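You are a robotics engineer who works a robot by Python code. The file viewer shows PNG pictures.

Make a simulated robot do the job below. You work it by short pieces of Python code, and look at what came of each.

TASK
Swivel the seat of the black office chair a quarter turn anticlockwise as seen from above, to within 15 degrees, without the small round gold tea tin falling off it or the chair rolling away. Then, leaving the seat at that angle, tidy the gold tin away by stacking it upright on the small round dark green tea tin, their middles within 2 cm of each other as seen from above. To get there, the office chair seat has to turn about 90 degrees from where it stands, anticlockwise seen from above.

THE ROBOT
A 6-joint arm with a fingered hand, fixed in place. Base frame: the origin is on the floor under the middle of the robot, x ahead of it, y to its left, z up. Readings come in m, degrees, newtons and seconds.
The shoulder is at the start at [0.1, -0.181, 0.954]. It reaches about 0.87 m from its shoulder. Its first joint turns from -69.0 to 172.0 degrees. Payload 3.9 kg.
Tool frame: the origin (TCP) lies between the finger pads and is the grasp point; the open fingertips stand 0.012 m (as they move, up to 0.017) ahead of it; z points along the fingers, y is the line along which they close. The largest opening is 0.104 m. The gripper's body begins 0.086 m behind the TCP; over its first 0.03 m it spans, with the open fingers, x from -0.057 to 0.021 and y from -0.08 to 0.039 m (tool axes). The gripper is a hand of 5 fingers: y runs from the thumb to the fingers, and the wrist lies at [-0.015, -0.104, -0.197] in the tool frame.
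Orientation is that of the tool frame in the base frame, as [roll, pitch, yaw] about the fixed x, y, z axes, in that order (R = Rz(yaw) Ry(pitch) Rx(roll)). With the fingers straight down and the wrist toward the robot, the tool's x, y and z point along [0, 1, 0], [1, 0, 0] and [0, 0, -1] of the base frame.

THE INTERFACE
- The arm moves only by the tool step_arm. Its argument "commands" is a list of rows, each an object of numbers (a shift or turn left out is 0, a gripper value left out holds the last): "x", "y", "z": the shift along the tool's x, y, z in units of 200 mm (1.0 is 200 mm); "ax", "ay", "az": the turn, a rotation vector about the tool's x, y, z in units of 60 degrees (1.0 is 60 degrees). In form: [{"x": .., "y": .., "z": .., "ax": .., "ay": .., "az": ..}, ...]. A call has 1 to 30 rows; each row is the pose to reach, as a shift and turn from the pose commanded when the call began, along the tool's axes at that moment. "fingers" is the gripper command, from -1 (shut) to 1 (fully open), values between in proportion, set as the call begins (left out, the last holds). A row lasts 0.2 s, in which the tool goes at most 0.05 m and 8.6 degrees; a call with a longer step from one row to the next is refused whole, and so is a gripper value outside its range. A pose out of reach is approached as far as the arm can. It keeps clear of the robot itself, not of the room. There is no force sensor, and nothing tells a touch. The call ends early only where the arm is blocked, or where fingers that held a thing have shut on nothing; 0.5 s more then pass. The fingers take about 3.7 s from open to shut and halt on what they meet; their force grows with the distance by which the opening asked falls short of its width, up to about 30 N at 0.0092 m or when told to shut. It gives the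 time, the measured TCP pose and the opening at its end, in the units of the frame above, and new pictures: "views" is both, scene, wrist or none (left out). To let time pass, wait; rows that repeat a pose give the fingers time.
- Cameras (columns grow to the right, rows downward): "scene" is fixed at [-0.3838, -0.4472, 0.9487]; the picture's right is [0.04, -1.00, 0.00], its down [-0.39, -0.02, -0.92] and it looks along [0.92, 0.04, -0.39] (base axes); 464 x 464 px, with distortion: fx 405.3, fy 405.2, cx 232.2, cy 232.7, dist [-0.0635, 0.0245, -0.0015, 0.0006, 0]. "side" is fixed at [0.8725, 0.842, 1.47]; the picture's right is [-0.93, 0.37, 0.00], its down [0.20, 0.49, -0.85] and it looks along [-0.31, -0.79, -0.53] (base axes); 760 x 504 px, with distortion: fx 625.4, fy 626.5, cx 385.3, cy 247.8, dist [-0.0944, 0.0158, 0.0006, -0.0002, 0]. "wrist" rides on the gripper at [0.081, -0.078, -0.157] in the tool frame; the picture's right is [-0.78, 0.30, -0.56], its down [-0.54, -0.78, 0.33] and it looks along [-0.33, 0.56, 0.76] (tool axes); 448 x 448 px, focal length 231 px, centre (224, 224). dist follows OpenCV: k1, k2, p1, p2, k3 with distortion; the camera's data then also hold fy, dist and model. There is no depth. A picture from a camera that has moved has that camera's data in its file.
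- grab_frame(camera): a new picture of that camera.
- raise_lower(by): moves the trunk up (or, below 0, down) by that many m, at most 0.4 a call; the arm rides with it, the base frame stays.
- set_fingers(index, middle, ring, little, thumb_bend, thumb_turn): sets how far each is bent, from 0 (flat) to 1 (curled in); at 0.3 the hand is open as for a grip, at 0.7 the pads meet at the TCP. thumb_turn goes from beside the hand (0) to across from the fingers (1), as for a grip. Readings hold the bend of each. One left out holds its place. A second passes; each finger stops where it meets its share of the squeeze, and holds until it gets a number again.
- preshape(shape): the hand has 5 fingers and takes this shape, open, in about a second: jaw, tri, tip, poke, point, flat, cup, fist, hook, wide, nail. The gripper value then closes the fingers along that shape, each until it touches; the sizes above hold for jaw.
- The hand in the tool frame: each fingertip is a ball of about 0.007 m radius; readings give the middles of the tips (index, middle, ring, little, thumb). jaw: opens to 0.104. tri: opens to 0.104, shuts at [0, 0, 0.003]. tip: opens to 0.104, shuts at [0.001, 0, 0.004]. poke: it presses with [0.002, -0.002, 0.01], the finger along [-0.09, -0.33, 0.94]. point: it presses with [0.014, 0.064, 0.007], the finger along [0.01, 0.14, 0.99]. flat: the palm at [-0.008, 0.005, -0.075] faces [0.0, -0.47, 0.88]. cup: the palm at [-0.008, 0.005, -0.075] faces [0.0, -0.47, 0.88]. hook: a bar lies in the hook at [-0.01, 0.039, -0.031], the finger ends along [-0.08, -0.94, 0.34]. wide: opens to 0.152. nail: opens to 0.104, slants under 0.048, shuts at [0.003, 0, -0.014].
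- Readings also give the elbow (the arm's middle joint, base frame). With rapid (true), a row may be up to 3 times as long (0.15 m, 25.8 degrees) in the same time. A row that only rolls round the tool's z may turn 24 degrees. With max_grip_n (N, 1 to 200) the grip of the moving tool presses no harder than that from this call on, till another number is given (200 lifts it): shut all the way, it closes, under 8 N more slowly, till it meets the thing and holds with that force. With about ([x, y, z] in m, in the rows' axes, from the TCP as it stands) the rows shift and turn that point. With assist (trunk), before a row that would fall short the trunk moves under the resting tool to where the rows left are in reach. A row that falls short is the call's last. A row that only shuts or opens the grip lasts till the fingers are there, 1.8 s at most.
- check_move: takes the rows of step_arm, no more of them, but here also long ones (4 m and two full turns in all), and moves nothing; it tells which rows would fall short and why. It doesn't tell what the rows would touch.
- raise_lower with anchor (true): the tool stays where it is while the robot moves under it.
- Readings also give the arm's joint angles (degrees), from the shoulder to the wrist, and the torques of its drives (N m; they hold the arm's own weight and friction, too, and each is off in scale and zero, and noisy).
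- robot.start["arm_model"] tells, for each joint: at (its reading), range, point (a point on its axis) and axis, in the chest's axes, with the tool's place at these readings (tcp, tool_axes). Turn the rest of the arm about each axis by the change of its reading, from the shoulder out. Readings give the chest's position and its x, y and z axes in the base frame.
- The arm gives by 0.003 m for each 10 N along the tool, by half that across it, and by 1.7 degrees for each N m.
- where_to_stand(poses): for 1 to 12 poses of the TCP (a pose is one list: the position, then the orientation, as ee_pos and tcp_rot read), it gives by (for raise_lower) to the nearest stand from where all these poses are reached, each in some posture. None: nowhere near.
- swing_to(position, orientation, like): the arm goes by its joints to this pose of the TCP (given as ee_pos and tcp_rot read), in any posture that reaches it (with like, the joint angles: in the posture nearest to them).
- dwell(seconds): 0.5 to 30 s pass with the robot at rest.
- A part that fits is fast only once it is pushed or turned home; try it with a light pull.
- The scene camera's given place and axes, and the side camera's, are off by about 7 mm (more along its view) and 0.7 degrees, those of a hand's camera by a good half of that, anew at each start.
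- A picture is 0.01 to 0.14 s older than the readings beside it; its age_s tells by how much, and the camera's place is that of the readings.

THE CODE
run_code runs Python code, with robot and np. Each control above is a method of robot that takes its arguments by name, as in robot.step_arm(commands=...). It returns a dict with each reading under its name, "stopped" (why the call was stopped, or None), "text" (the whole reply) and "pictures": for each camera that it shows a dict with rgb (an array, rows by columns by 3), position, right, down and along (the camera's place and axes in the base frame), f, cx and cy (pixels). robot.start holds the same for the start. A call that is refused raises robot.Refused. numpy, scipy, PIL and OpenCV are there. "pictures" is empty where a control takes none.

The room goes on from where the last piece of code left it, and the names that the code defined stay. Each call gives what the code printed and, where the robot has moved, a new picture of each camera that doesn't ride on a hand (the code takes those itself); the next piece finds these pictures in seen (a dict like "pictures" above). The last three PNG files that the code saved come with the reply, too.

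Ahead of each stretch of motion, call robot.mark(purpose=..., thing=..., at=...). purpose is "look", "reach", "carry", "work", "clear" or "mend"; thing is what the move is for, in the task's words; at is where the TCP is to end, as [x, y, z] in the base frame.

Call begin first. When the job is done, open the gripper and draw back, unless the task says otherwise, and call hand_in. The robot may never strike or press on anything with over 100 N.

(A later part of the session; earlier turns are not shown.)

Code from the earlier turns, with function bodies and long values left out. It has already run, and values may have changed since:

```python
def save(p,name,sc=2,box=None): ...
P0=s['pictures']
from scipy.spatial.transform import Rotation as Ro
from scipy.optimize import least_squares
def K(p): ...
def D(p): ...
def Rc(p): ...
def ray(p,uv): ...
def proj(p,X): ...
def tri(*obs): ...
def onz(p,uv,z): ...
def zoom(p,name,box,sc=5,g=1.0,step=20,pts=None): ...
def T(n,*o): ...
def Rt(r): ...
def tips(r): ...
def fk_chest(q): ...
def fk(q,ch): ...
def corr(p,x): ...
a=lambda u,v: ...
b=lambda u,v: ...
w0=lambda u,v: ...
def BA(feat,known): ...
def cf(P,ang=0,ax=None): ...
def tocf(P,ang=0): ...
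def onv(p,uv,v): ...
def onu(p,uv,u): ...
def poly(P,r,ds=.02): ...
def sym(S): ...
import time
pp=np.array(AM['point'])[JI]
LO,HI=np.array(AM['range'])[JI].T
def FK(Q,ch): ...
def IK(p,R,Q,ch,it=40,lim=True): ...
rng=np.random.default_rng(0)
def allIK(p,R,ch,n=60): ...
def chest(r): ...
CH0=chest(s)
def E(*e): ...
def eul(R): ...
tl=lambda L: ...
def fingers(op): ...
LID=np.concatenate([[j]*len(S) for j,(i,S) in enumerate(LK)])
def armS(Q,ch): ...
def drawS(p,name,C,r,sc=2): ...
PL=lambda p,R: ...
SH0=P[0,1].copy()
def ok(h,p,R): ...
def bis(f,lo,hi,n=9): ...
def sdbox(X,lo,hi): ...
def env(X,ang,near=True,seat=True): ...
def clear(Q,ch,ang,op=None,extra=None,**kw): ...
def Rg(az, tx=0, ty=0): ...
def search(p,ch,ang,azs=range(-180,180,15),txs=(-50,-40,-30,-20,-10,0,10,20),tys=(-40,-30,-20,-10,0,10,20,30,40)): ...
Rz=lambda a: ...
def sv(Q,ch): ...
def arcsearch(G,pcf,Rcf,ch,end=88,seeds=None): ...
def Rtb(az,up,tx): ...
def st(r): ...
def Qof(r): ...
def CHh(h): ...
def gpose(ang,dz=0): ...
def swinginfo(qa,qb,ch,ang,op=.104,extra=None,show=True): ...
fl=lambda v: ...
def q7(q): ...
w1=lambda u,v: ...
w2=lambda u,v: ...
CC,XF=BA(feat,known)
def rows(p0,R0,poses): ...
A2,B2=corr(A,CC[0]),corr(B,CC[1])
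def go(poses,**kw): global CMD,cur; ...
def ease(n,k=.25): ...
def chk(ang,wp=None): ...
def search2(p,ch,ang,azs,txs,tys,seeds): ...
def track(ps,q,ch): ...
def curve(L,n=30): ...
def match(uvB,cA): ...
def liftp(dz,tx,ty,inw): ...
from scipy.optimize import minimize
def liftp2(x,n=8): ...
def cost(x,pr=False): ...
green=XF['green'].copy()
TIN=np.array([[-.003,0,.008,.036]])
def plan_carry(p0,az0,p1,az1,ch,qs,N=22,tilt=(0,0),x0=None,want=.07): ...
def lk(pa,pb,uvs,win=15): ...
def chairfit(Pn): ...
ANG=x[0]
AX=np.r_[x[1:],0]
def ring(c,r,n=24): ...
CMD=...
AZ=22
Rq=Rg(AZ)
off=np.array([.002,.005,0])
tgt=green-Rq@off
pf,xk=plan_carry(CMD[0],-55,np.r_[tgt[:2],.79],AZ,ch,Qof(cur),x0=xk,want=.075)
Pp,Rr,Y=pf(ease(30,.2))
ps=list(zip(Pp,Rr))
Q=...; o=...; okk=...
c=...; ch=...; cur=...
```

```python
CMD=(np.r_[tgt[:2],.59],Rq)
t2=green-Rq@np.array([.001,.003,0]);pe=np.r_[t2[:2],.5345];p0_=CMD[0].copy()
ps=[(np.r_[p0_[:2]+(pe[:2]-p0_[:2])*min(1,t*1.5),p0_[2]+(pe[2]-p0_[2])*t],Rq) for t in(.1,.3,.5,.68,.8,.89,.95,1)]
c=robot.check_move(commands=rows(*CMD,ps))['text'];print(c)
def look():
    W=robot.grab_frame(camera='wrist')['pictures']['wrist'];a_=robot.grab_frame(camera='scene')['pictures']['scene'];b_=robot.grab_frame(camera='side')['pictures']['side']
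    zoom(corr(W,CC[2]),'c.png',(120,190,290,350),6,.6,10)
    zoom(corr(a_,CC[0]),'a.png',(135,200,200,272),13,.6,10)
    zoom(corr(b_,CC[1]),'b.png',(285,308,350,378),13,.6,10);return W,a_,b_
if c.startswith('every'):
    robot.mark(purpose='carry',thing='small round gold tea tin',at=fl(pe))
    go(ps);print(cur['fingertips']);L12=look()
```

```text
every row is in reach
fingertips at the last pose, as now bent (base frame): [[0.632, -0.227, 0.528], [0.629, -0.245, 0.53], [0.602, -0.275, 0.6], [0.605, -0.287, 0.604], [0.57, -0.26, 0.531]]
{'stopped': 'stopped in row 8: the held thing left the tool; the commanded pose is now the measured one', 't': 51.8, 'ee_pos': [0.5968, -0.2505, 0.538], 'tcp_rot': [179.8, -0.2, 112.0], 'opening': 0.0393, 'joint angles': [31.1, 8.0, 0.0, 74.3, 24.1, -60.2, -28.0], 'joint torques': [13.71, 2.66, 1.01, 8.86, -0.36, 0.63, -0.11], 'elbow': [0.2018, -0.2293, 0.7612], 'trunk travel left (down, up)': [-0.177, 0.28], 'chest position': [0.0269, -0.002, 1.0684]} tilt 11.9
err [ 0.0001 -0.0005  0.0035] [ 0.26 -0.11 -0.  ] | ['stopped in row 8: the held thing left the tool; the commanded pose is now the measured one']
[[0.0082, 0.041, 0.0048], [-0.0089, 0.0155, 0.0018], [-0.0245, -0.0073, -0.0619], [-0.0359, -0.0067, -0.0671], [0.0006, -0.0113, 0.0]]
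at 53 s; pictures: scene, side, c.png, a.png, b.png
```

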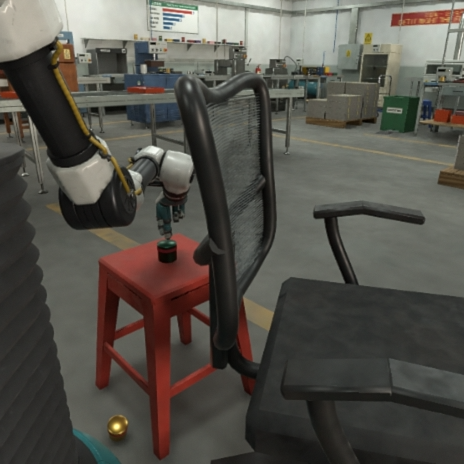

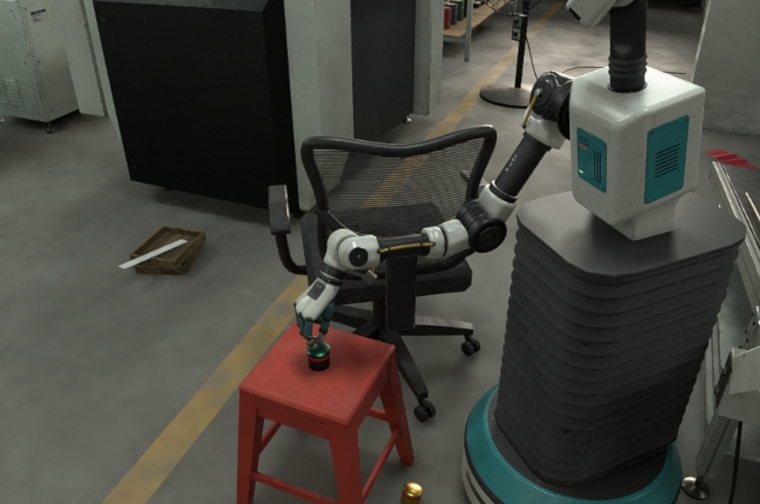

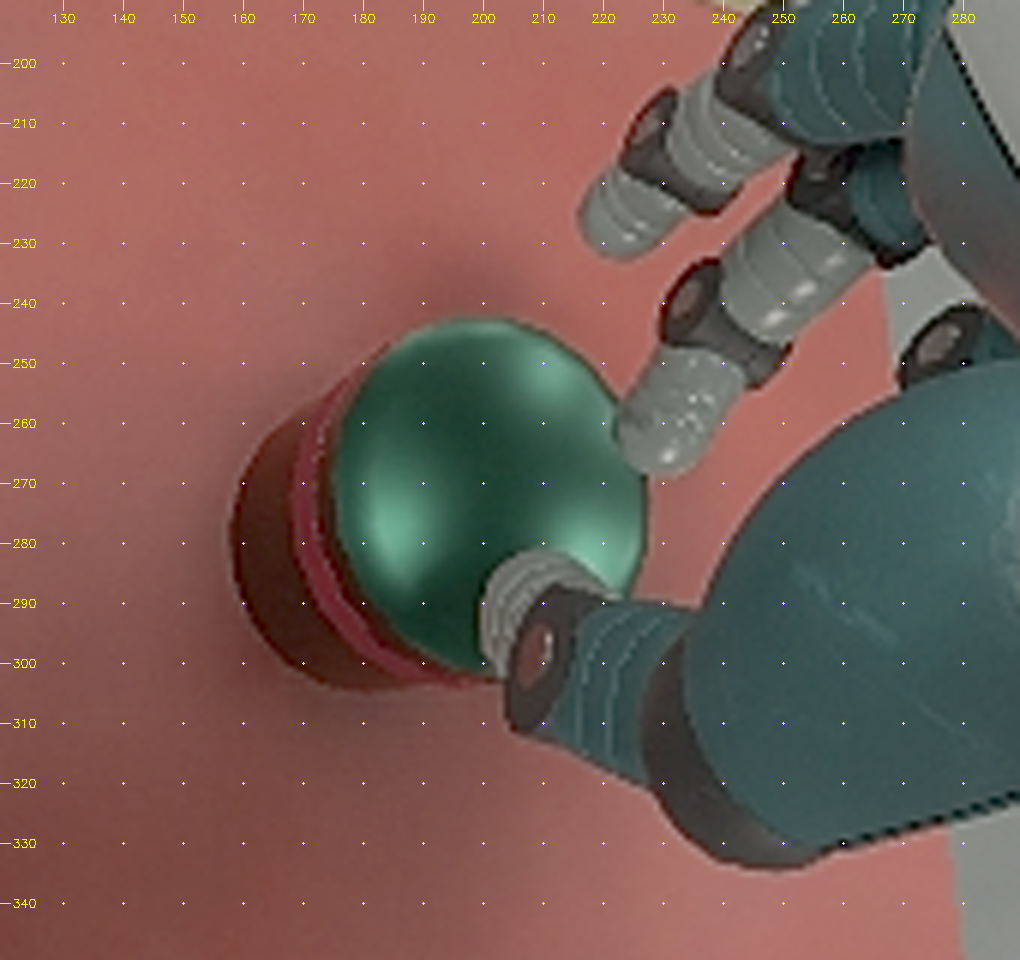

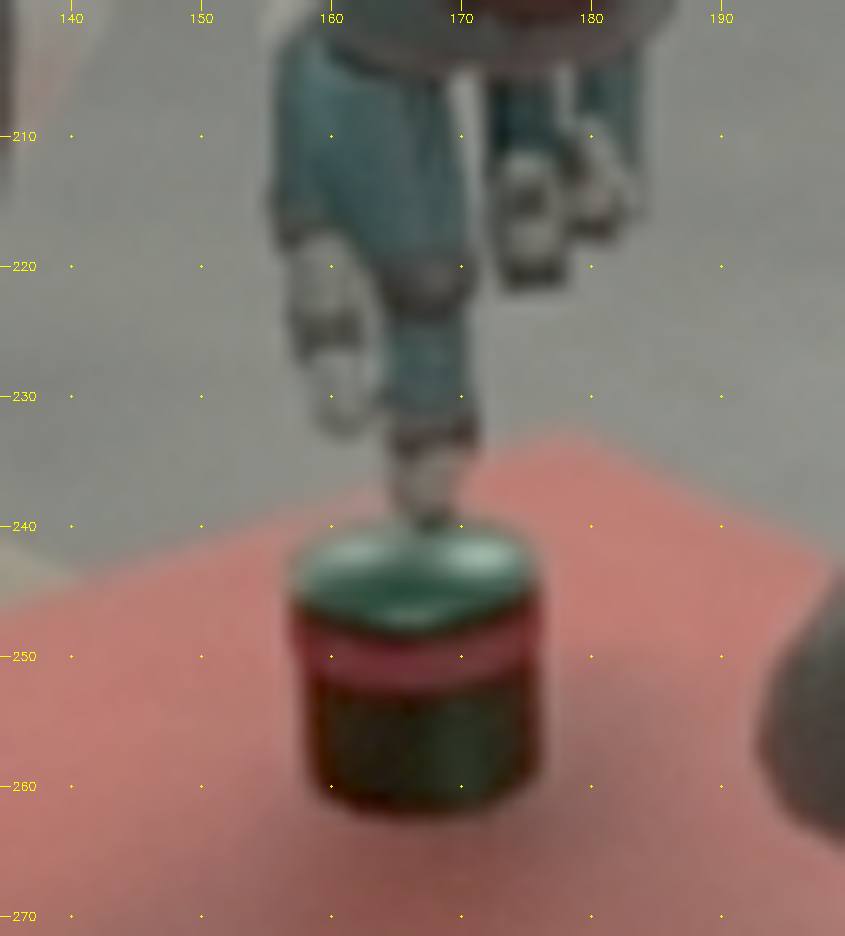

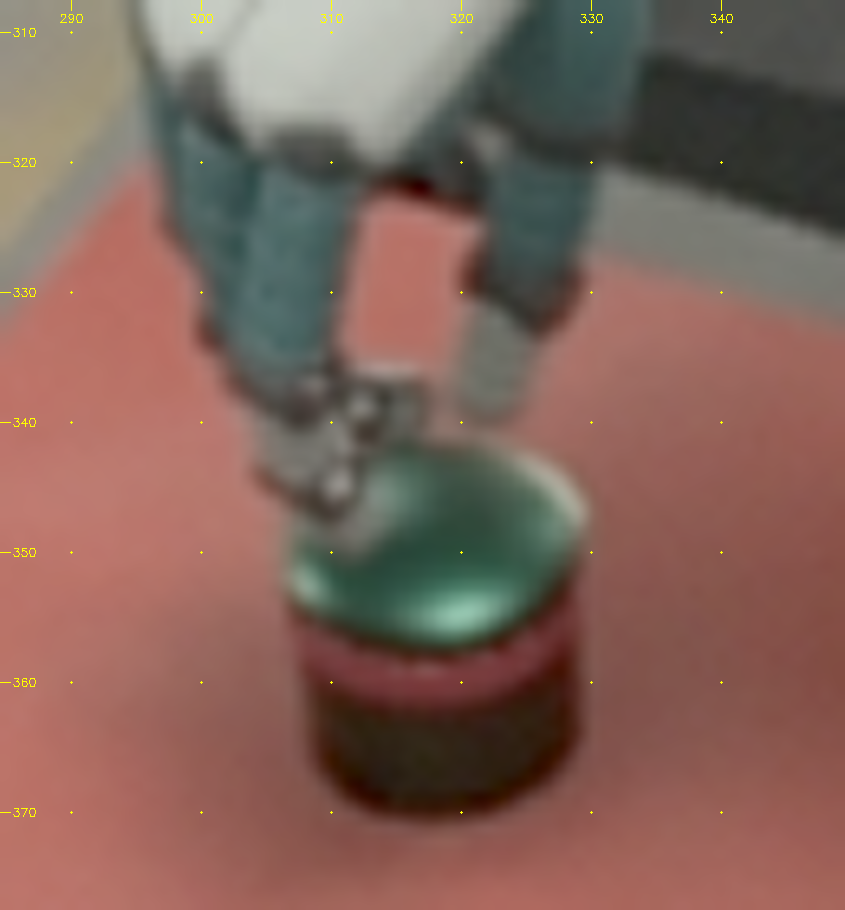

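```python
print(tri((A2,(118,427)),(B2,(412,494))))
robot.mark(purpose='mend',thing='small round gold tea tin',at=fl(cur['ee_pos']))
cur=robot.dwell(seconds=1.0);st(cur);print(cur['bend'],cur['fingertips'])
W=robot.grab_frame(camera='wrist')['pictures']['wrist'];a_=robot.grab_frame(camera='scene')['pictures']['scene'];b_=robot.grab_frame(camera='side')['pictures']['side']
L13=(W,a_,b_)
zoom(corr(W,CC[2]),'c.png',(0,0,448,448),2,.6,20)
zoom(corr(a_,CC[0]),'a.png',(60,340,220,464),7,.6,10)
zoom(corr(b_,CC[1]),'b.png',(330,410,500,504),7,.6,10)
```

```text
(array([ 0.407 , -0.1193,  0.0314]), [array([-0.8,  0.6]), array([-0.8, -0.5])])
{'stopped': None, 't': 54.7, 'ee_pos': [0.597, -0.2508, 0.5383], 'tcp_rot': [179.9, -0.2, 112.0], 'opening': 0.0, 'joint angles': [31.2, 8.0, 0.0, 74.3, 24.2, -60.2, -28.0], 'joint torques': [14.45, 2.54, 0.98, 9.15, -0.43, 0.65, -0.04], 'elbow': [0.1978, -0.2313, 0.7637], 'trunk travel left (down, up)': [-0.177, 0.28], 'chest position': [0.027, -0.0021, 1.0684]} tilt 11.9
[0.7, 0.71, 0.97, 0.98, 0.7, 1.0] [[0.0092, 0.006, 0.0043], [-0.0091, 0.0036, 0.0036], [-0.0252, -0.0072, -0.0585], [-0.0361, -0.0084, -0.0641], [0.0004, -0.0036, 0.0022]]
at 55 s; pictures: scene, side, c.png, a.png, b.png
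```

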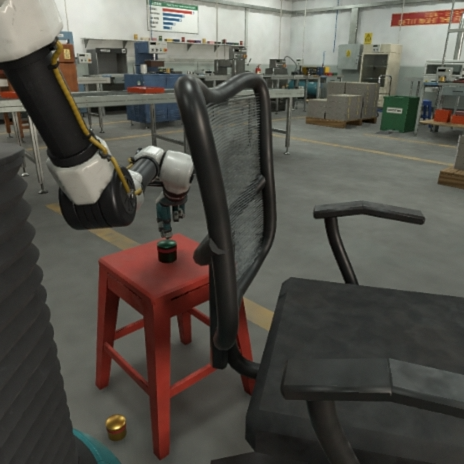

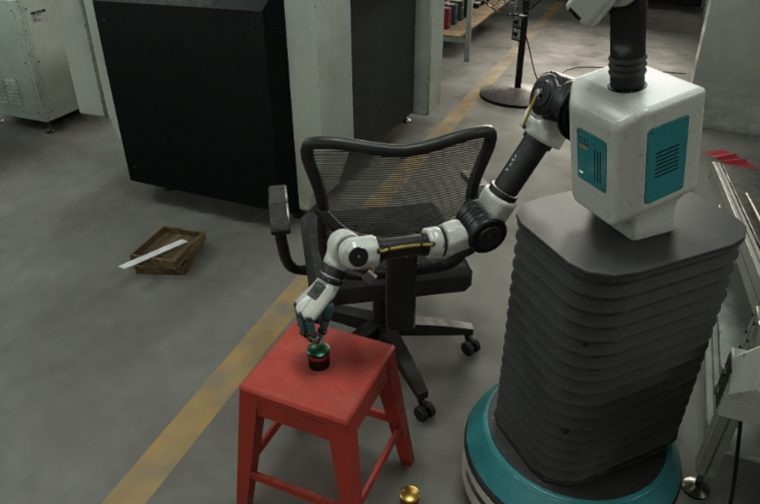

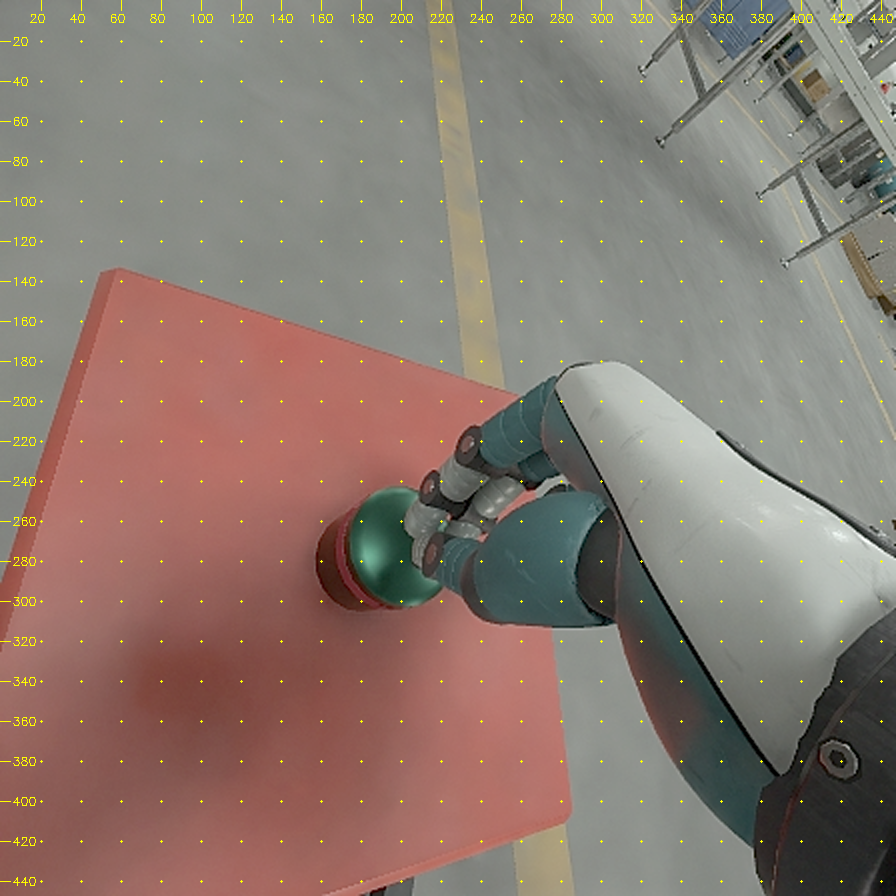

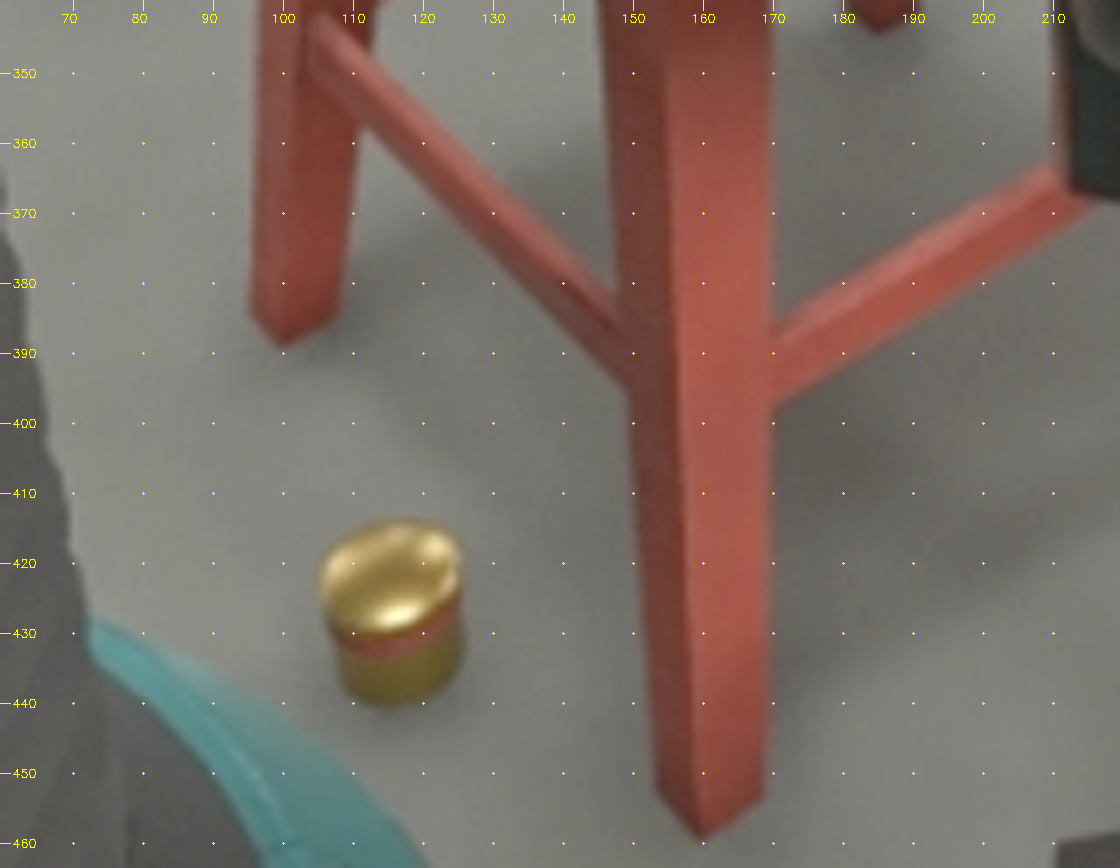

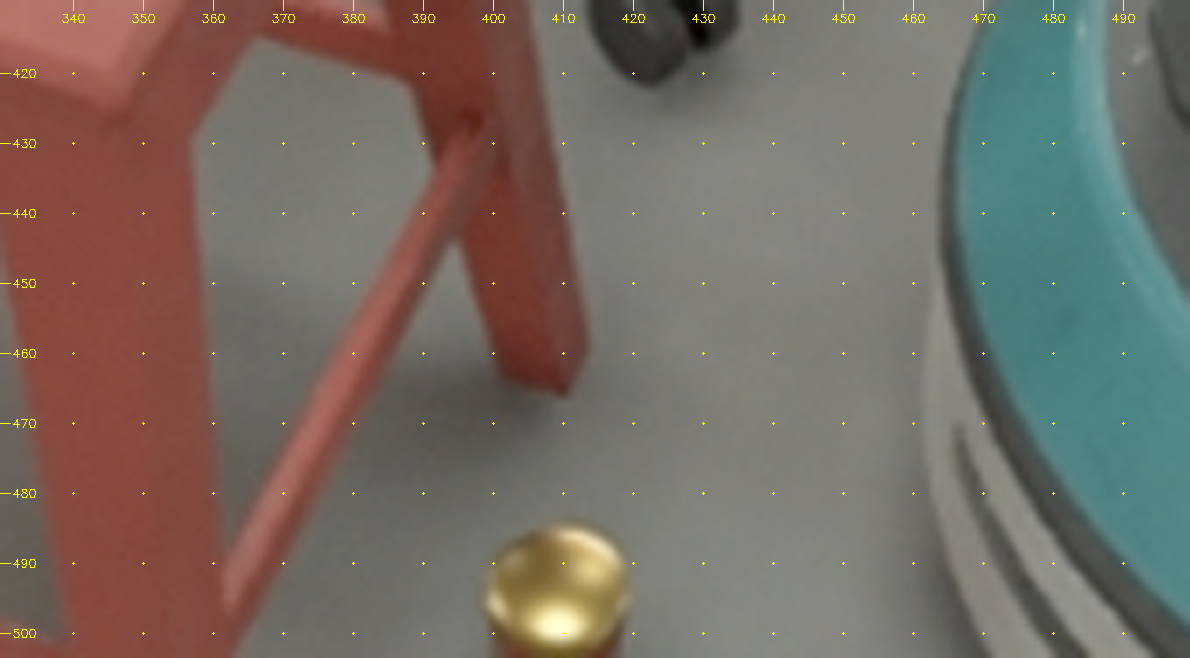

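```python
A13,B13=corr(L13[1],CC[0]),corr(L13[2],CC[1])
gf,r=tri((A2,(115.3,421.7)),(B2,(409.3,493.3)));print(gf,r,onz(A2,(115.3,421.7),.045),onz(B2,(409.3,493.3),.045))
for h in(.29,.22,.1,0,-.04,-.087):
    c_=CHh(h);print(h,c_[0],c_[0]+c_[1]@pp[1],np.degrees(np.arcsin(c_[1][0,2])))
so=minimize(lambda q:-np.linalg.norm(FK(q,CH0)[0][0]-SH0),[20,10,12,0,-10,0],bounds=list(zip(LO,HI)));print(so.x,so.fun)
zoom(B13,'a.png',(440,150,760,504),3,.55,20)
zoom(corr(P0['side'],CC[1]),'b.png',(440,150,760,504),3,.55,20)
zoom(A13,'c.png',(0,130,280,464),3.3,.55,20)
```

```text
[ 0.4155 -0.113   0.0443] [array([ 0., -0.]), array([0., 0.])] [ 0.4149 -0.1133  0.045 ] [ 0.4158 -0.1126  0.045 ]
0.29 [-0.0252 -0.0026  1.2733] [ 0.0114 -0.1812  1.2728] 1.1009990528622668
0.22 [-0.0133 -0.0026  1.203 ] [ 0.0233 -0.1812  1.201 ] 3.5009900060667585
0.1 [ 0.0222 -0.0026  1.0795] [ 0.0582 -0.1812  1.0727] 11.000961284672648
0 [ 0.065  -0.0026  0.9665] [ 0.0994 -0.1812  0.954 ] 20.350923226502644
-0.04 [ 0.0852 -0.0026  0.9171] [ 0.1185 -0.1812  0.9019] 24.841901570034963
-0.087 [ 0.111  -0.0026  0.8551] [ 0.1426 -0.1812  0.8366] 30.647154249701067
[  23.5698   10.0614   19.1192   89.881    -0.0086 -113.001 ] -0.871654063589757
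at 55 s; pictures: a.png, b.png, c.png
```

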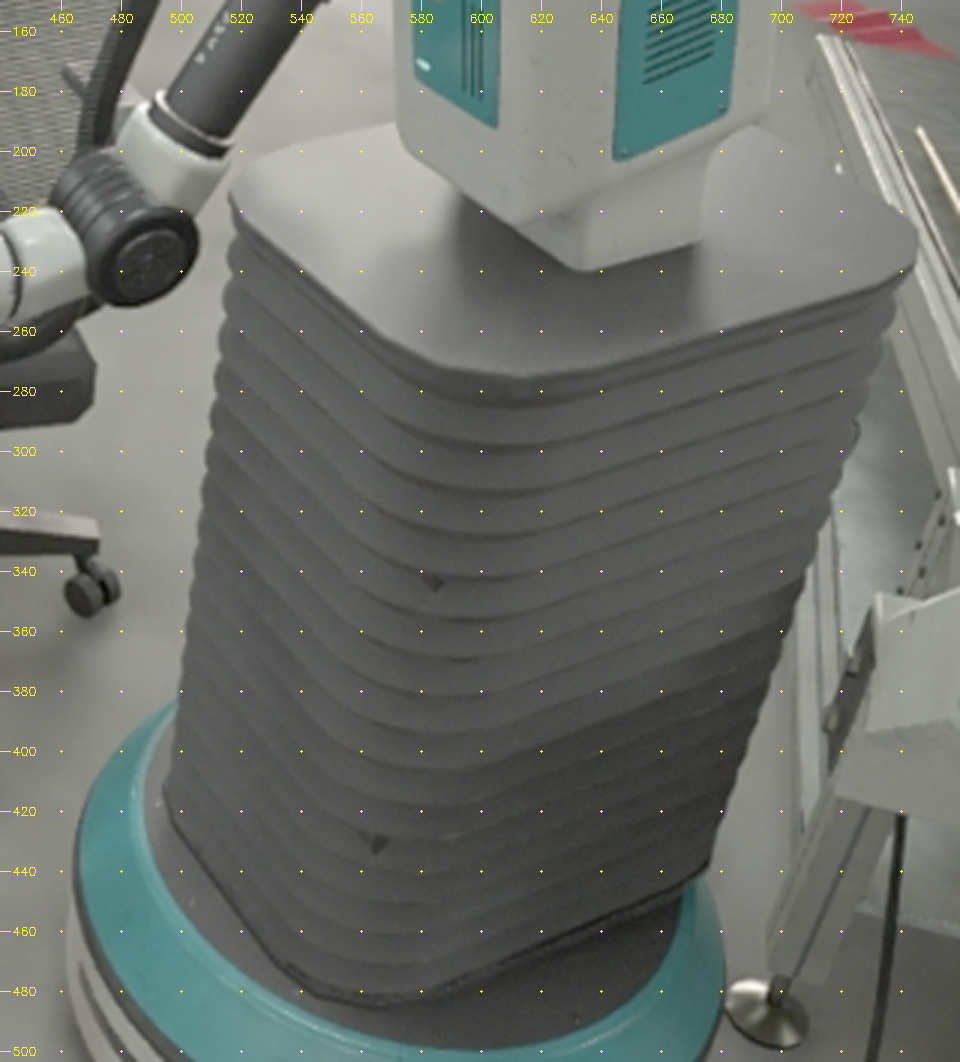

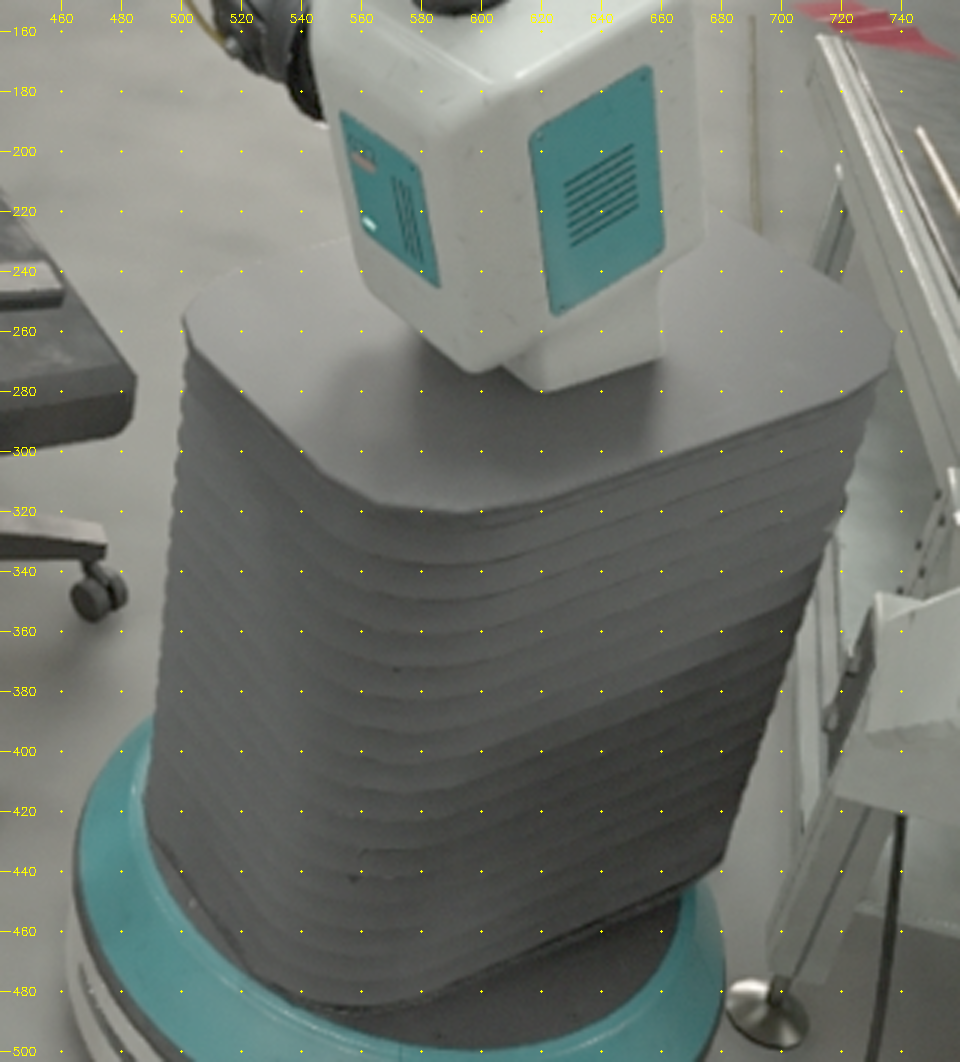

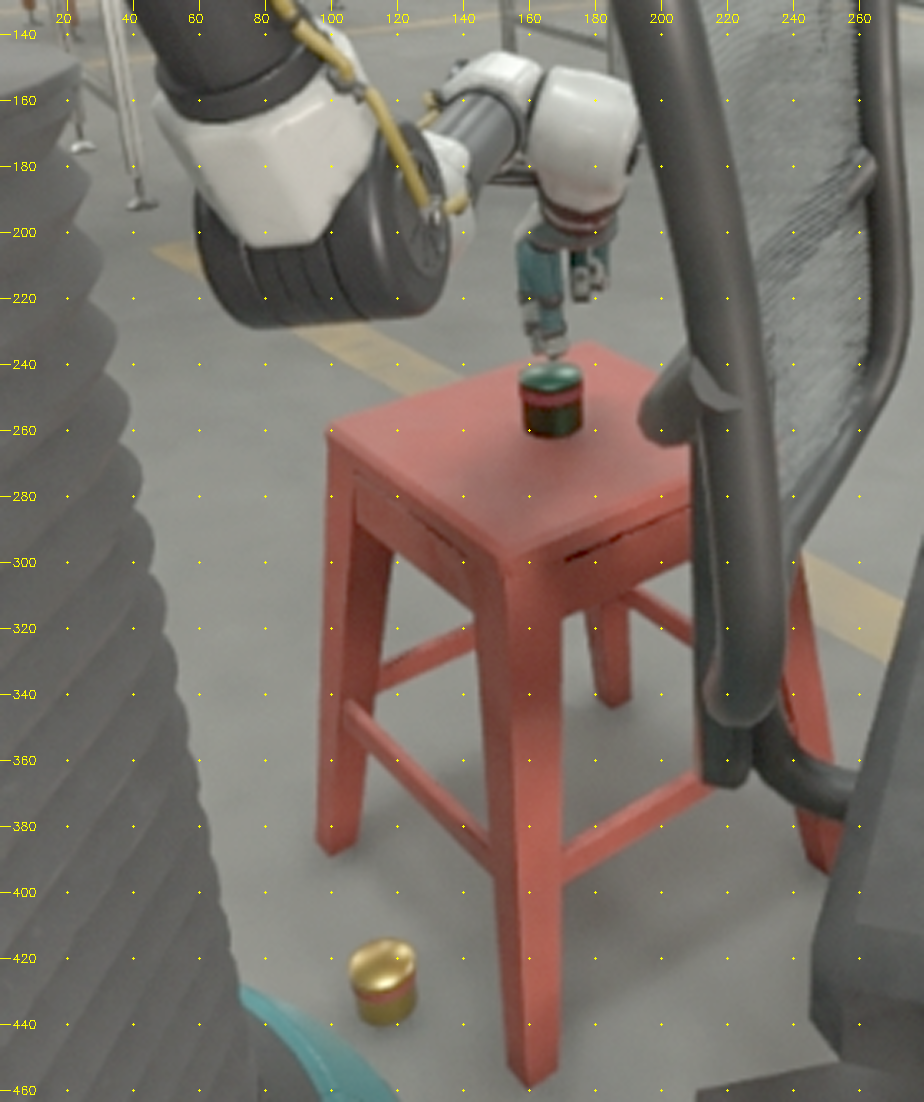

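```python
# column outline at h=0 and h=.09 (height by symmetry), base outline
for nm,L,zs in(('h0',[(501,256),(502,264),(512,241),(547,307),(566,318),(597,320),(722,282),(735,273),(738,260)],(.755,.765)),('h.09',[(516,212),(517,219),(526,200),(563,261),(583,272),(614,275),(728,246),(744,237),(746,226)],(.84,.85))):
    for z in zs:print(nm,z,np.array([onz(B2,u,z)[:2] for u in L]).T.round(3).tolist())
def circ(Pn):
    so=least_squares(lambda x:np.linalg.norm(Pn[:,:2]-x[:2],axis=1)-x[2],[0,0,.3]);return so.x,np.abs(so.fun).max()
for z in(.24,.26,.28,.3,.32):
    print(z,'inner',circ(np.array([onz(B2,u,z) for u in [(490,398),(487,420),(495,450),(520,478),(560,496),(600,499),(640,490),(662,470),(667,450)]])),'outer',circ(np.array([onz(B2,u,z) for u in [(490,388),(475,402),(466,425),(467,450),(478,478),(497,502),(681,475),(675,447)]]+[onz(A2,u,z) for u in [(75,429),(100,443),(118,462)]])))
T('rung near end',(A2,(148,391)),(B2,(396,427)));T('rung far end',(A2,(105,343)),(B2,(362,496)))
T('leg1 foot',(A2,(153.5,454)),(B2,(410.5,466)));print(onz(A2,(160,459.5),0),onz(A2,(168.5,453),0),onz(B2,(401,463),0),onz(B2,(414,459),0),onz(A2,(100,389),0),onz(A2,(95,384),0),onz(A2,(108,385),0))
# does the robot's own planner know the column? (no motion)
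CMD=(np.array(cur['ee_pos']),Rt(cur));ch=chest(cur);qn=Qof(cur);pm,Rm=FK(qn,ch)[:2]
for qq in([15,4,85,24,-60,-28],[15,0,85,24,-60,-28],[15,-4,85,24,-60,-28],[15,-8,85,24,-60,-28],[15,-14,85,24,-60,-28]):
    S=np.linspace(qn,qq,8)[1:];pc,Rr,Pj=FK(S,ch)[:3]
    print(qq,Pj[-1,2],robot.check_move(commands=rows(pm[0],Rm[0],list(zip(pc,Rr))))['text'].split('\n')[0])
```

```text
h0 0.755 [[0.219, 0.234, 0.164, 0.231, 0.218, 0.167, -0.156, -0.21, -0.258], [-0.107, -0.079, -0.152, 0.083, 0.125, 0.153, 0.153, 0.139, 0.104]]
h0 0.765 [[0.228, 0.243, 0.174, 0.24, 0.227, 0.177, -0.142, -0.195, -0.242], [-0.094, -0.066, -0.138, 0.094, 0.135, 0.162, 0.162, 0.149, 0.114]]
h.09 0.84 [[0.176, 0.19, 0.125, 0.197, 0.184, 0.137, -0.148, -0.209, -0.251], [-0.134, -0.107, -0.173, 0.065, 0.11, 0.139, 0.146, 0.132, 0.1]]
h.09 0.85 [[0.187, 0.201, 0.137, 0.207, 0.195, 0.149, -0.132, -0.192, -0.234], [-0.118, -0.092, -0.157, 0.077, 0.121, 0.151, 0.157, 0.144, 0.112]]
0.24 inner (array([-0.0029, -0.006 ,  0.2314]), np.float64(0.005700472412128371)) outer (array([0.0402, 0.0415, 0.2657]), np.float64(0.03376609343855222))
0.26 inner (array([0.0113, 0.0078, 0.2276]), np.float64(0.005608124741332515)) outer (array([0.0526, 0.0517, 0.2627]), np.float64(0.037663944650239645))
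0.28 inner (array([0.0255, 0.0216, 0.2239]), np.float64(0.0055157780084466035)) outer (array([0.0636, 0.0593, 0.2605]), np.float64(0.03834413897211708))
0.3 inner (array([0.0397, 0.0354, 0.2201]), np.float64(0.005423430837223464)) outer (array([0.0725, 0.0643, 0.2592]), np.float64(0.047819129376102165))
0.32 inner (array([0.0538, 0.0492, 0.2164]), np.float64(0.005331083899871886)) outer (array([0.0793, 0.0671, 0.2589]), np.float64(0.0561478350223783))
rung near end [ 0.4038 -0.2232  0.18  ] [array([ 2. , -1.7]), array([2. , 1.4])]
rung far end [ 0.5706 -0.0516  0.1894] [array([-0.1,  0.1]), array([-0.1, -0.1])]
leg1 foot [ 0.3587 -0.2288 -0.0037] [array([ 0.3, -0.3]), array([0.3, 0.2])]
[ 0.3395 -0.2495  0.    ] [ 0.3603 -0.2683  0.    ] [ 0.3817 -0.2473  0.    ] [ 0.3409 -0.2463  0.    ] [ 0.5792 -0.0093  0.    ] [0.5999 0.0141 0.    ] [ 0.5983 -0.0293  0.    ]
[15, 4, 85, 24, -60, -28] [ 0.1116 -0.2039  0.7333] would fall short: row 6, 7 (row 6: the arm would meet the robot's body; short by 0.012 m and 1.0 degrees; another posture of the arm reaches the last pose; with assist the robot looks for a place from which the rows are in reach)
[15, 0, 85, 24, -60, -28] [ 0.1117 -0.1808  0.7325] would fall short: row 3, 4, 5, 6, 7 (row 3: the arm would meet the robot's body; short by 0.009 m and 1.0 degrees; another posture of the arm reaches the last pose; with assist the robot looks for a place from which the rows are in reach)
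[15, -4, 85, 24, -60, -28] [ 0.1117 -0.1578  0.7333] would fall short: row 3, 4, 5, 6, 7 (row 3: the arm would meet the robot's body; short by 0.018 m and 1.0 degrees; another posture of the arm reaches the last pose; with assist the robot looks for a place from which the rows are in reach)
[15, -8, 85, 24, -60, -28] [ 0.1115 -0.1348  0.7357] would fall short: row 3, 4, 5, 6, 7 (row 3: the arm would meet the robot's body; short by 0.018 m and 1.0 degrees; another posture of the arm reaches the last pose; with assist the robot looks for a place from which the rows are in reach)
[15, -14, 85, 24, -60, -28] [ 0.1112 -0.1008  0.7423] would fall short: row 3, 4, 5, 6, 7 (row 3: the arm would meet the robot's body; short by 0.016 m and 1.0 degrees; the last pose is in reach with the trunk moved by 0.1 m; with assist the robot looks for a place from which the rows are in reach)
at 55 s; pictures: scene, side
```

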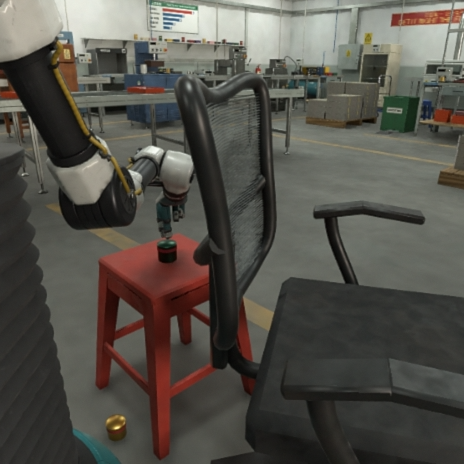

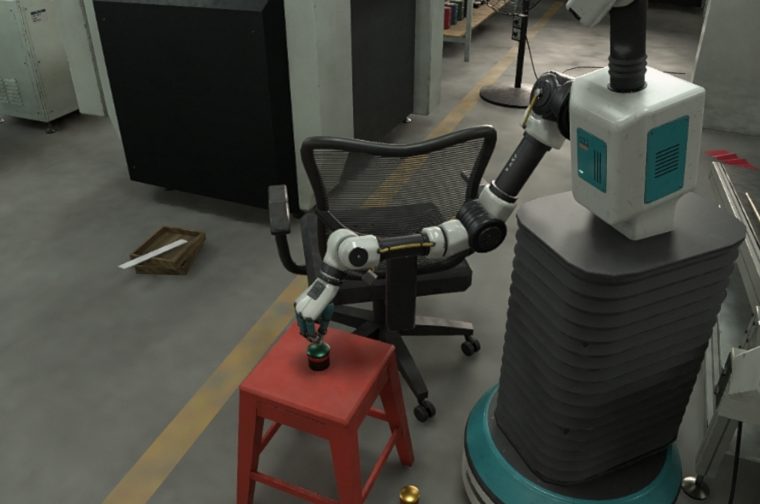

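```python
def chkQ(S):
    pm,Rm=FK(Qof(cur),chest(cur))[:2];pc,Rr=FK(S,chest(cur))[:2]
    return robot.check_move(commands=rows(pm[0],Rm[0],list(zip(pc,Rr))))['text'].split('\n')[0]
for q1 in(-20,-10,0,10,15,20,25,30,35,40,45,50):
    def f(m):
        a_=np.array([q1,14,85,24,-60,-28.]);b_=a_.copy();b_[1]=-m
        return chkQ(np.vstack([np.linspace(qn,a_,10)[1:],np.linspace(a_,b_,6)[1:]])).startswith('every')
    m=bis(f,-14,15,7)
    print(q1,None if m is None else (-m,FK([q1,-m,85,24,-60,-28],ch)[2][0,2]))
```

```text
-20 (4.2578125, array([-0.0852, -0.2053,  0.7647]))
-10 (4.9375, array([-0.0313, -0.2093,  0.7438]))
0 (4.9375, array([ 0.0252, -0.2093,  0.7323]))
10 (4.9375, array([ 0.0829, -0.2093,  0.7307]))
15 (4.9375, array([ 0.1116, -0.2093,  0.7337]))
20 (4.9375, array([ 0.14  , -0.2093,  0.7392]))
25 (4.7109375, array([ 0.1678, -0.208 ,  0.7471]))
30 (-13.1875, array([ 0.1924, -0.1054,  0.7646]))
35 (-14.7734375, array([ 0.2169, -0.0965,  0.7791]))
40 (-14.7734375, array([ 0.2409, -0.0965,  0.7936]))
45 (-14.7734375, array([ 0.2635, -0.0965,  0.8101]))
50 (-14.7734375, array([ 0.2846, -0.0965,  0.8285]))
at 55 s; pictures: scene, side
```

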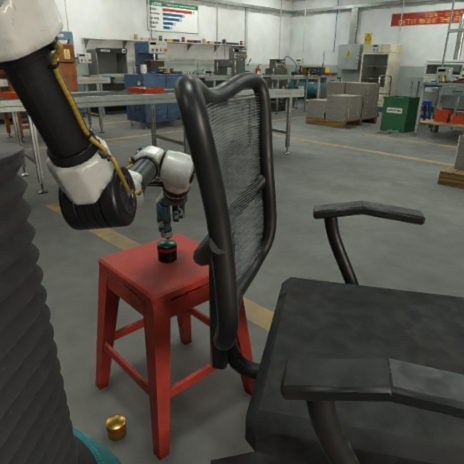

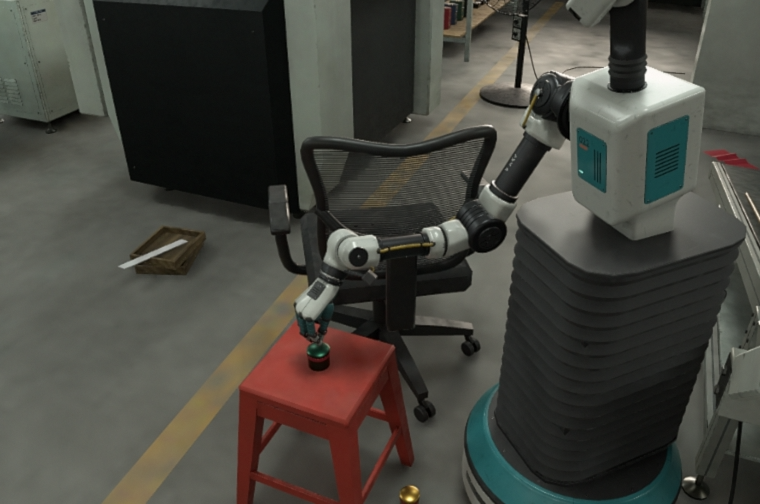

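```python
SC=np.array([.5995,-.247,0]);SR=Rz(-45.5)  # stool frame
def stoolS():
    L=[]
    for k in range(4):
        R=Rz(90*k)
        a_=np.array([.3605,-.248,0])-SC;b_=np.array([.442,-.25,.43])-SC
        for t in np.linspace(0,1,40):L.append(np.r_[R@(a_+(b_-a_)*t)+SC,.021+.013*t])
        for S in poly([(.397,-.24,.182),(.592,-.04,.182)],.016,.01):L.append(np.r_[R@(S[:3]-SC)+SC,S[3]])
    return np.array(L)
SS=stoolS()
CB=np.vstack([poly([AX+[0,0,.14],AX+Rz(91.4+72*k)@[.32,0,.095],AX+Rz(91.4+72*k)@[.32,0,.03]],.035) for k in range(5)])
def sph(X,S): return (np.linalg.norm(X[...,None,:]-S[:,:3],axis=-1)-S[:,3]).min(-1)
SSn=SS[(SS[:,0]<.62)]
def env2(X,h):
    o=env(X,ANG);Z=(X-SC)@Rz(45.5)
    o['stool']=np.minimum(sdbox(Z,(-.137,-.137,.385),(.137,.137,.457)),sph(X,SSn))
    xf=.232-.36*h;top=.757+1.03*h;rr=.075
    d2=np.linalg.norm(np.maximum(np.stack([np.maximum(X[...,0]-(xf-rr),-.19-X[...,0]),np.abs(X[...,1])-(.153-rr)],-1),0),axis=-1)-rr;dz=X[...,2]-top
    o['col']=np.hypot(np.maximum(d2,0),np.maximum(dz,0))+np.minimum(np.maximum(d2,dz),0)
    r=np.hypot(X[...,0],X[...,1]);o['base']=np.maximum(np.maximum(r-.28,X[...,2]-.25),((r-.235)+(X[...,2]-.25))*.707-.005)
    o['feet']=sph(X,CB);o['green']=np.linalg.norm(X-(green-[0,0,.022]),axis=-1)-.036
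    return o
def clear2(Q,h,op=.08,ch=None,extra=None,full=False):
    ch=ch or CHh(h);C,r,pc,Rcur=armS(Q,ch);F=fingers(op)
    if extra is not None:F=np.vstack([F,extra])
    X=np.concatenate([C,F[:,:3]@Rcur.transpose(0,2,1)+pc[:,None]],1);rr=np.r_[r,F[:,3]]
    o={k:v-rr for k,v in env2(X,h).items()}
    o['col'][:,:len(r)][:,LID<=2]=1  # upper arm and elbow: left to the q2 limit
    return o if full else {k:v.min(1) for k,v in o.items()}
zoom(A13,'a.png',(60,220,280,464),4,.6,20,SS[::2,:3]);zoom(B13,'b.png',(220,300,500,504),4,.6,20,np.vstack([SS[::2,:3],CB[:,:3]]))
HL=-.087;chL=CHh(HL)
def floorgrasp(pos,q2min,tiltmax,ch=chL,n=25,offs=(-.005,0,0)):
    out=[]
    for k in range(n):
        x0=np.r_[rng.uniform(25,45),q2min+1,rng.uniform(15,45),rng.uniform(-160,160),rng.uniform(-40,40),rng.uniform(-170,170),0]
        def eq(x):p,R=FK(x[:6],ch)[:2];return (p[0]+R[0]@offs-pos)*100
        def iq(x):
            R=FK(x[:6],ch)[1][0];o=clear2(x[:6],HL,ch=ch)
            return np.r_[[o[k][0]*100-x[6]/10 for k in('stool','col','base','back','feet')],(-R[2,2]-np.cos(np.radians(tiltmax)))*30]
        so=minimize(lambda x:-x[6],x0,method='SLSQP',bounds=[(-60,160),(q2min,40),(8,140),(-160,160),(-110,110),(-168,168),(-99,60)],constraints=[dict(type='eq',fun=eq),dict(type='ineq',fun=iq)],options=dict(maxiter=50))
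        if np.abs(eq(so.x)).max()<.1 and iq(so.x).min()>-.1:
            R=FK(so.x[:6],ch)[1][0];az=np.degrees(np.arctan2(R[1,1],R[0,1]));t=Ro.from_matrix(Rg(az).T@R).as_euler('XYZ',degrees=True)
            out.append(np.r_[so.x,az,t[:2]].round(0))
    return np.unique(out,axis=0) if out else None
t0=time.time()
for q2m in(4.5,):
    print(q2m,floorgrasp(np.r_[gf[:2],.034],q2m,30,n=14),time.time()-t0)
```

```text
4.5 None 10.83829402923584
at 55 s; pictures: a.png, b.png
```

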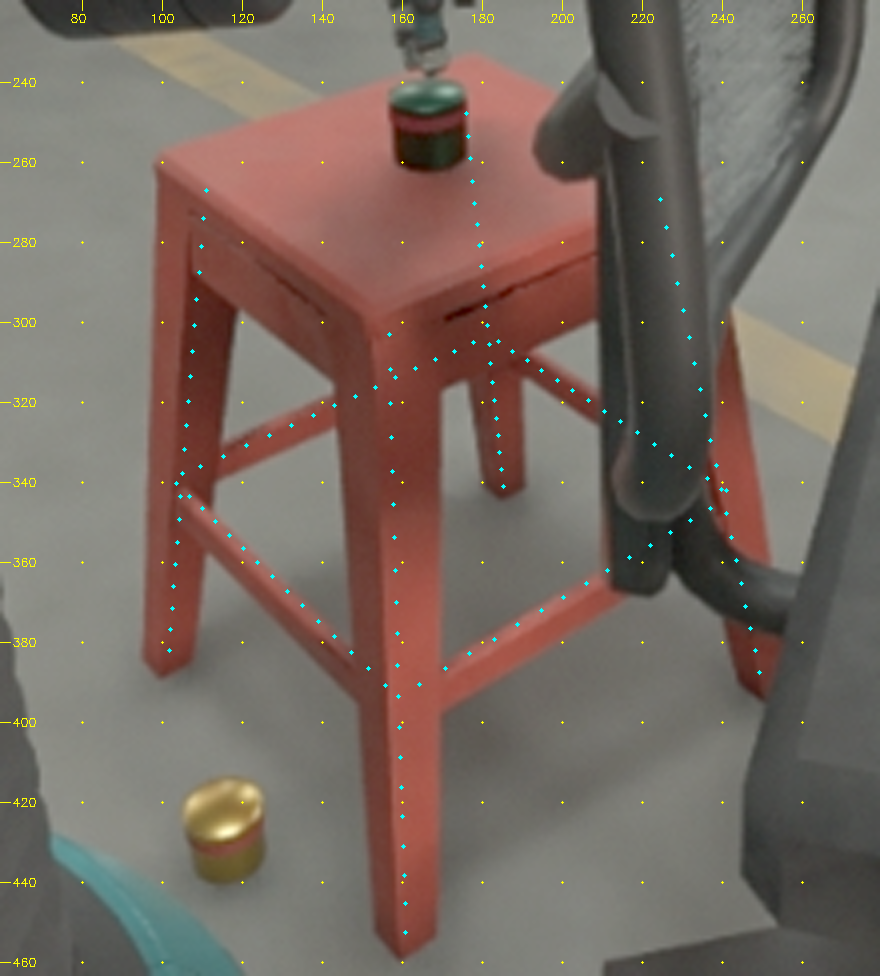

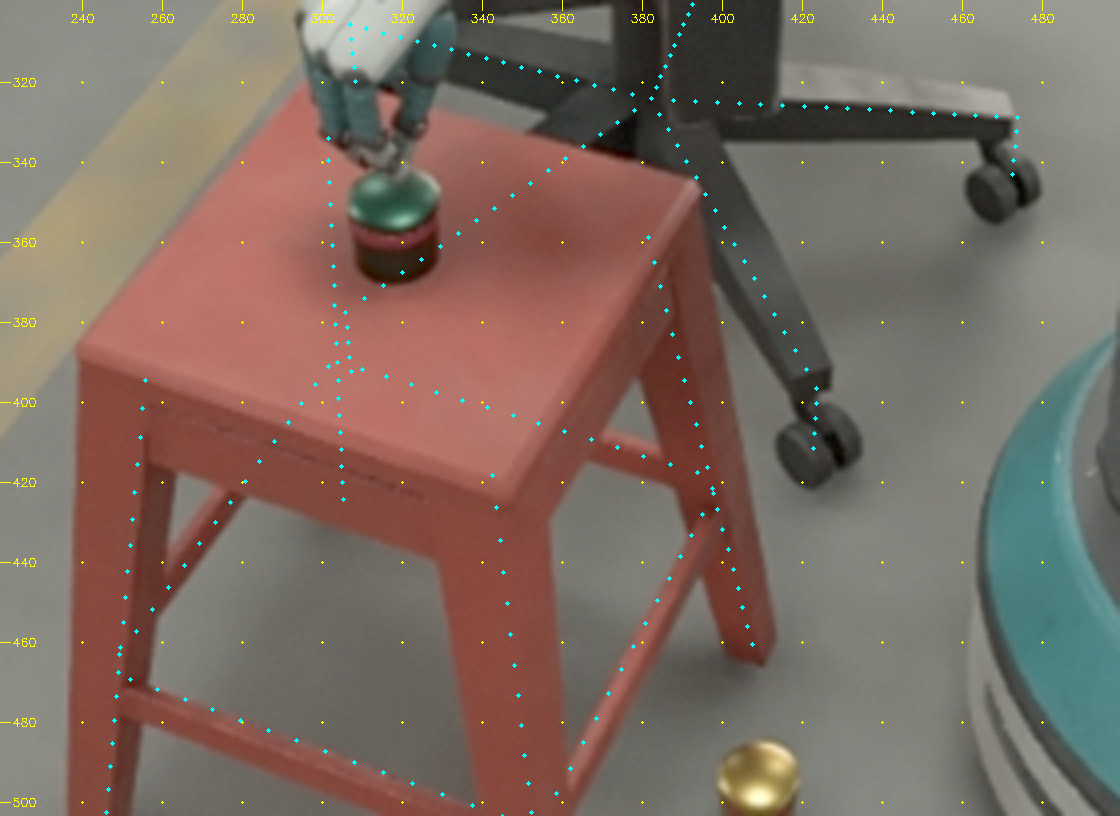

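```python
KEYS=('stool','col','base','back','feet')
def azt(R):
    az=np.degrees(np.arctan2(R[1,1],R[0,1]));t=Ro.from_matrix(Rg(az).T@R).as_euler('XYZ',degrees=True);return np.r_[az,t[:2]]
def maxq2(pos,tiltmax,cl=.012,ch=chL,offs=(-.005,0,0),seeds=None,op=.08):
    out=[]
    for sd in seeds or ([35,0,25,150,10,-150],[35,0,25,-150,10,100],[35,0,25,90,-20,-140],[35,0,25,-100,20,50]):
        def eq(x):p,R=FK(x,ch)[:2];return (p[0]+R[0]@offs-pos)*100
        def iq(x):
            R=FK(x,ch)[1][0];o=clear2(x,HL,op,ch=ch)
            return np.r_[[(o[k][0]-cl)*100 for k in KEYS],(-R[2,2]-np.cos(np.radians(tiltmax)))*30]
        so=minimize(lambda x:-x[1],sd,method='SLSQP',bounds=[(-60,160),(-20,40),(8,140),(-160,160),(-110,110),(-168,168)],constraints=[dict(type='eq',fun=eq),dict(type='ineq',fun=iq)],options=dict(maxiter=80))
        if np.abs(eq(so.x)).max()<.1 and iq(so.x).min()>-.1:
            out.append(np.r_[so.x,azt(FK(so.x,ch)[1][0]),sv(so.x,ch)*1000,iq(so.x)[:3]*10+cl*1000].round(1))
    return np.array(out)
t0=time.time()
for pos in[(.4155,-.113,.034),(.39,-.12,.034),(.37,-.13,.034),(.35,-.14,.034)]:
    print(pos);print(maxq2(np.array(pos),30),time.time()-t0)
print('drag tip');print(maxq2(np.array([.455,-.098,.028]),60,offs=(-.005,.085,-.012)))
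```

```text
(0.4155, -0.113, 0.034)
[] 6.532647132873535
(0.39, -0.12, 0.034)
[] 12.47642469406128
(0.37, -0.13, 0.034)
[[  32.5    4.9   28.8 -141.    21.4  165.8  -13.2   26.4   14.3   26.    11.7   12.    58.5]
 [  32.5    4.9   28.8 -141.    21.4  165.8  -13.3   26.4   14.3   26.    11.7   12.    58.5]] 19.169653177261353
(0.35, -0.14, 0.034)
[[  31.     5.7   30.9 -140.    25.6  147.6    3.8   25.9   12.3   32.7   12.    16.6   45.5]
 [  28.     4.9   41.    75.7  -44.6 -168.    98.2    2.3  -29.3   33.5   12.    12.    12. ]
 [  31.1    5.7   31.1 -140.9   25.8  148.9    3.4   26.1   12.1   33.2   12.    16.6   45.4]] 21.403257608413696
drag tip
[]
at 55 s; pictures: none, as the robot has not moved
```

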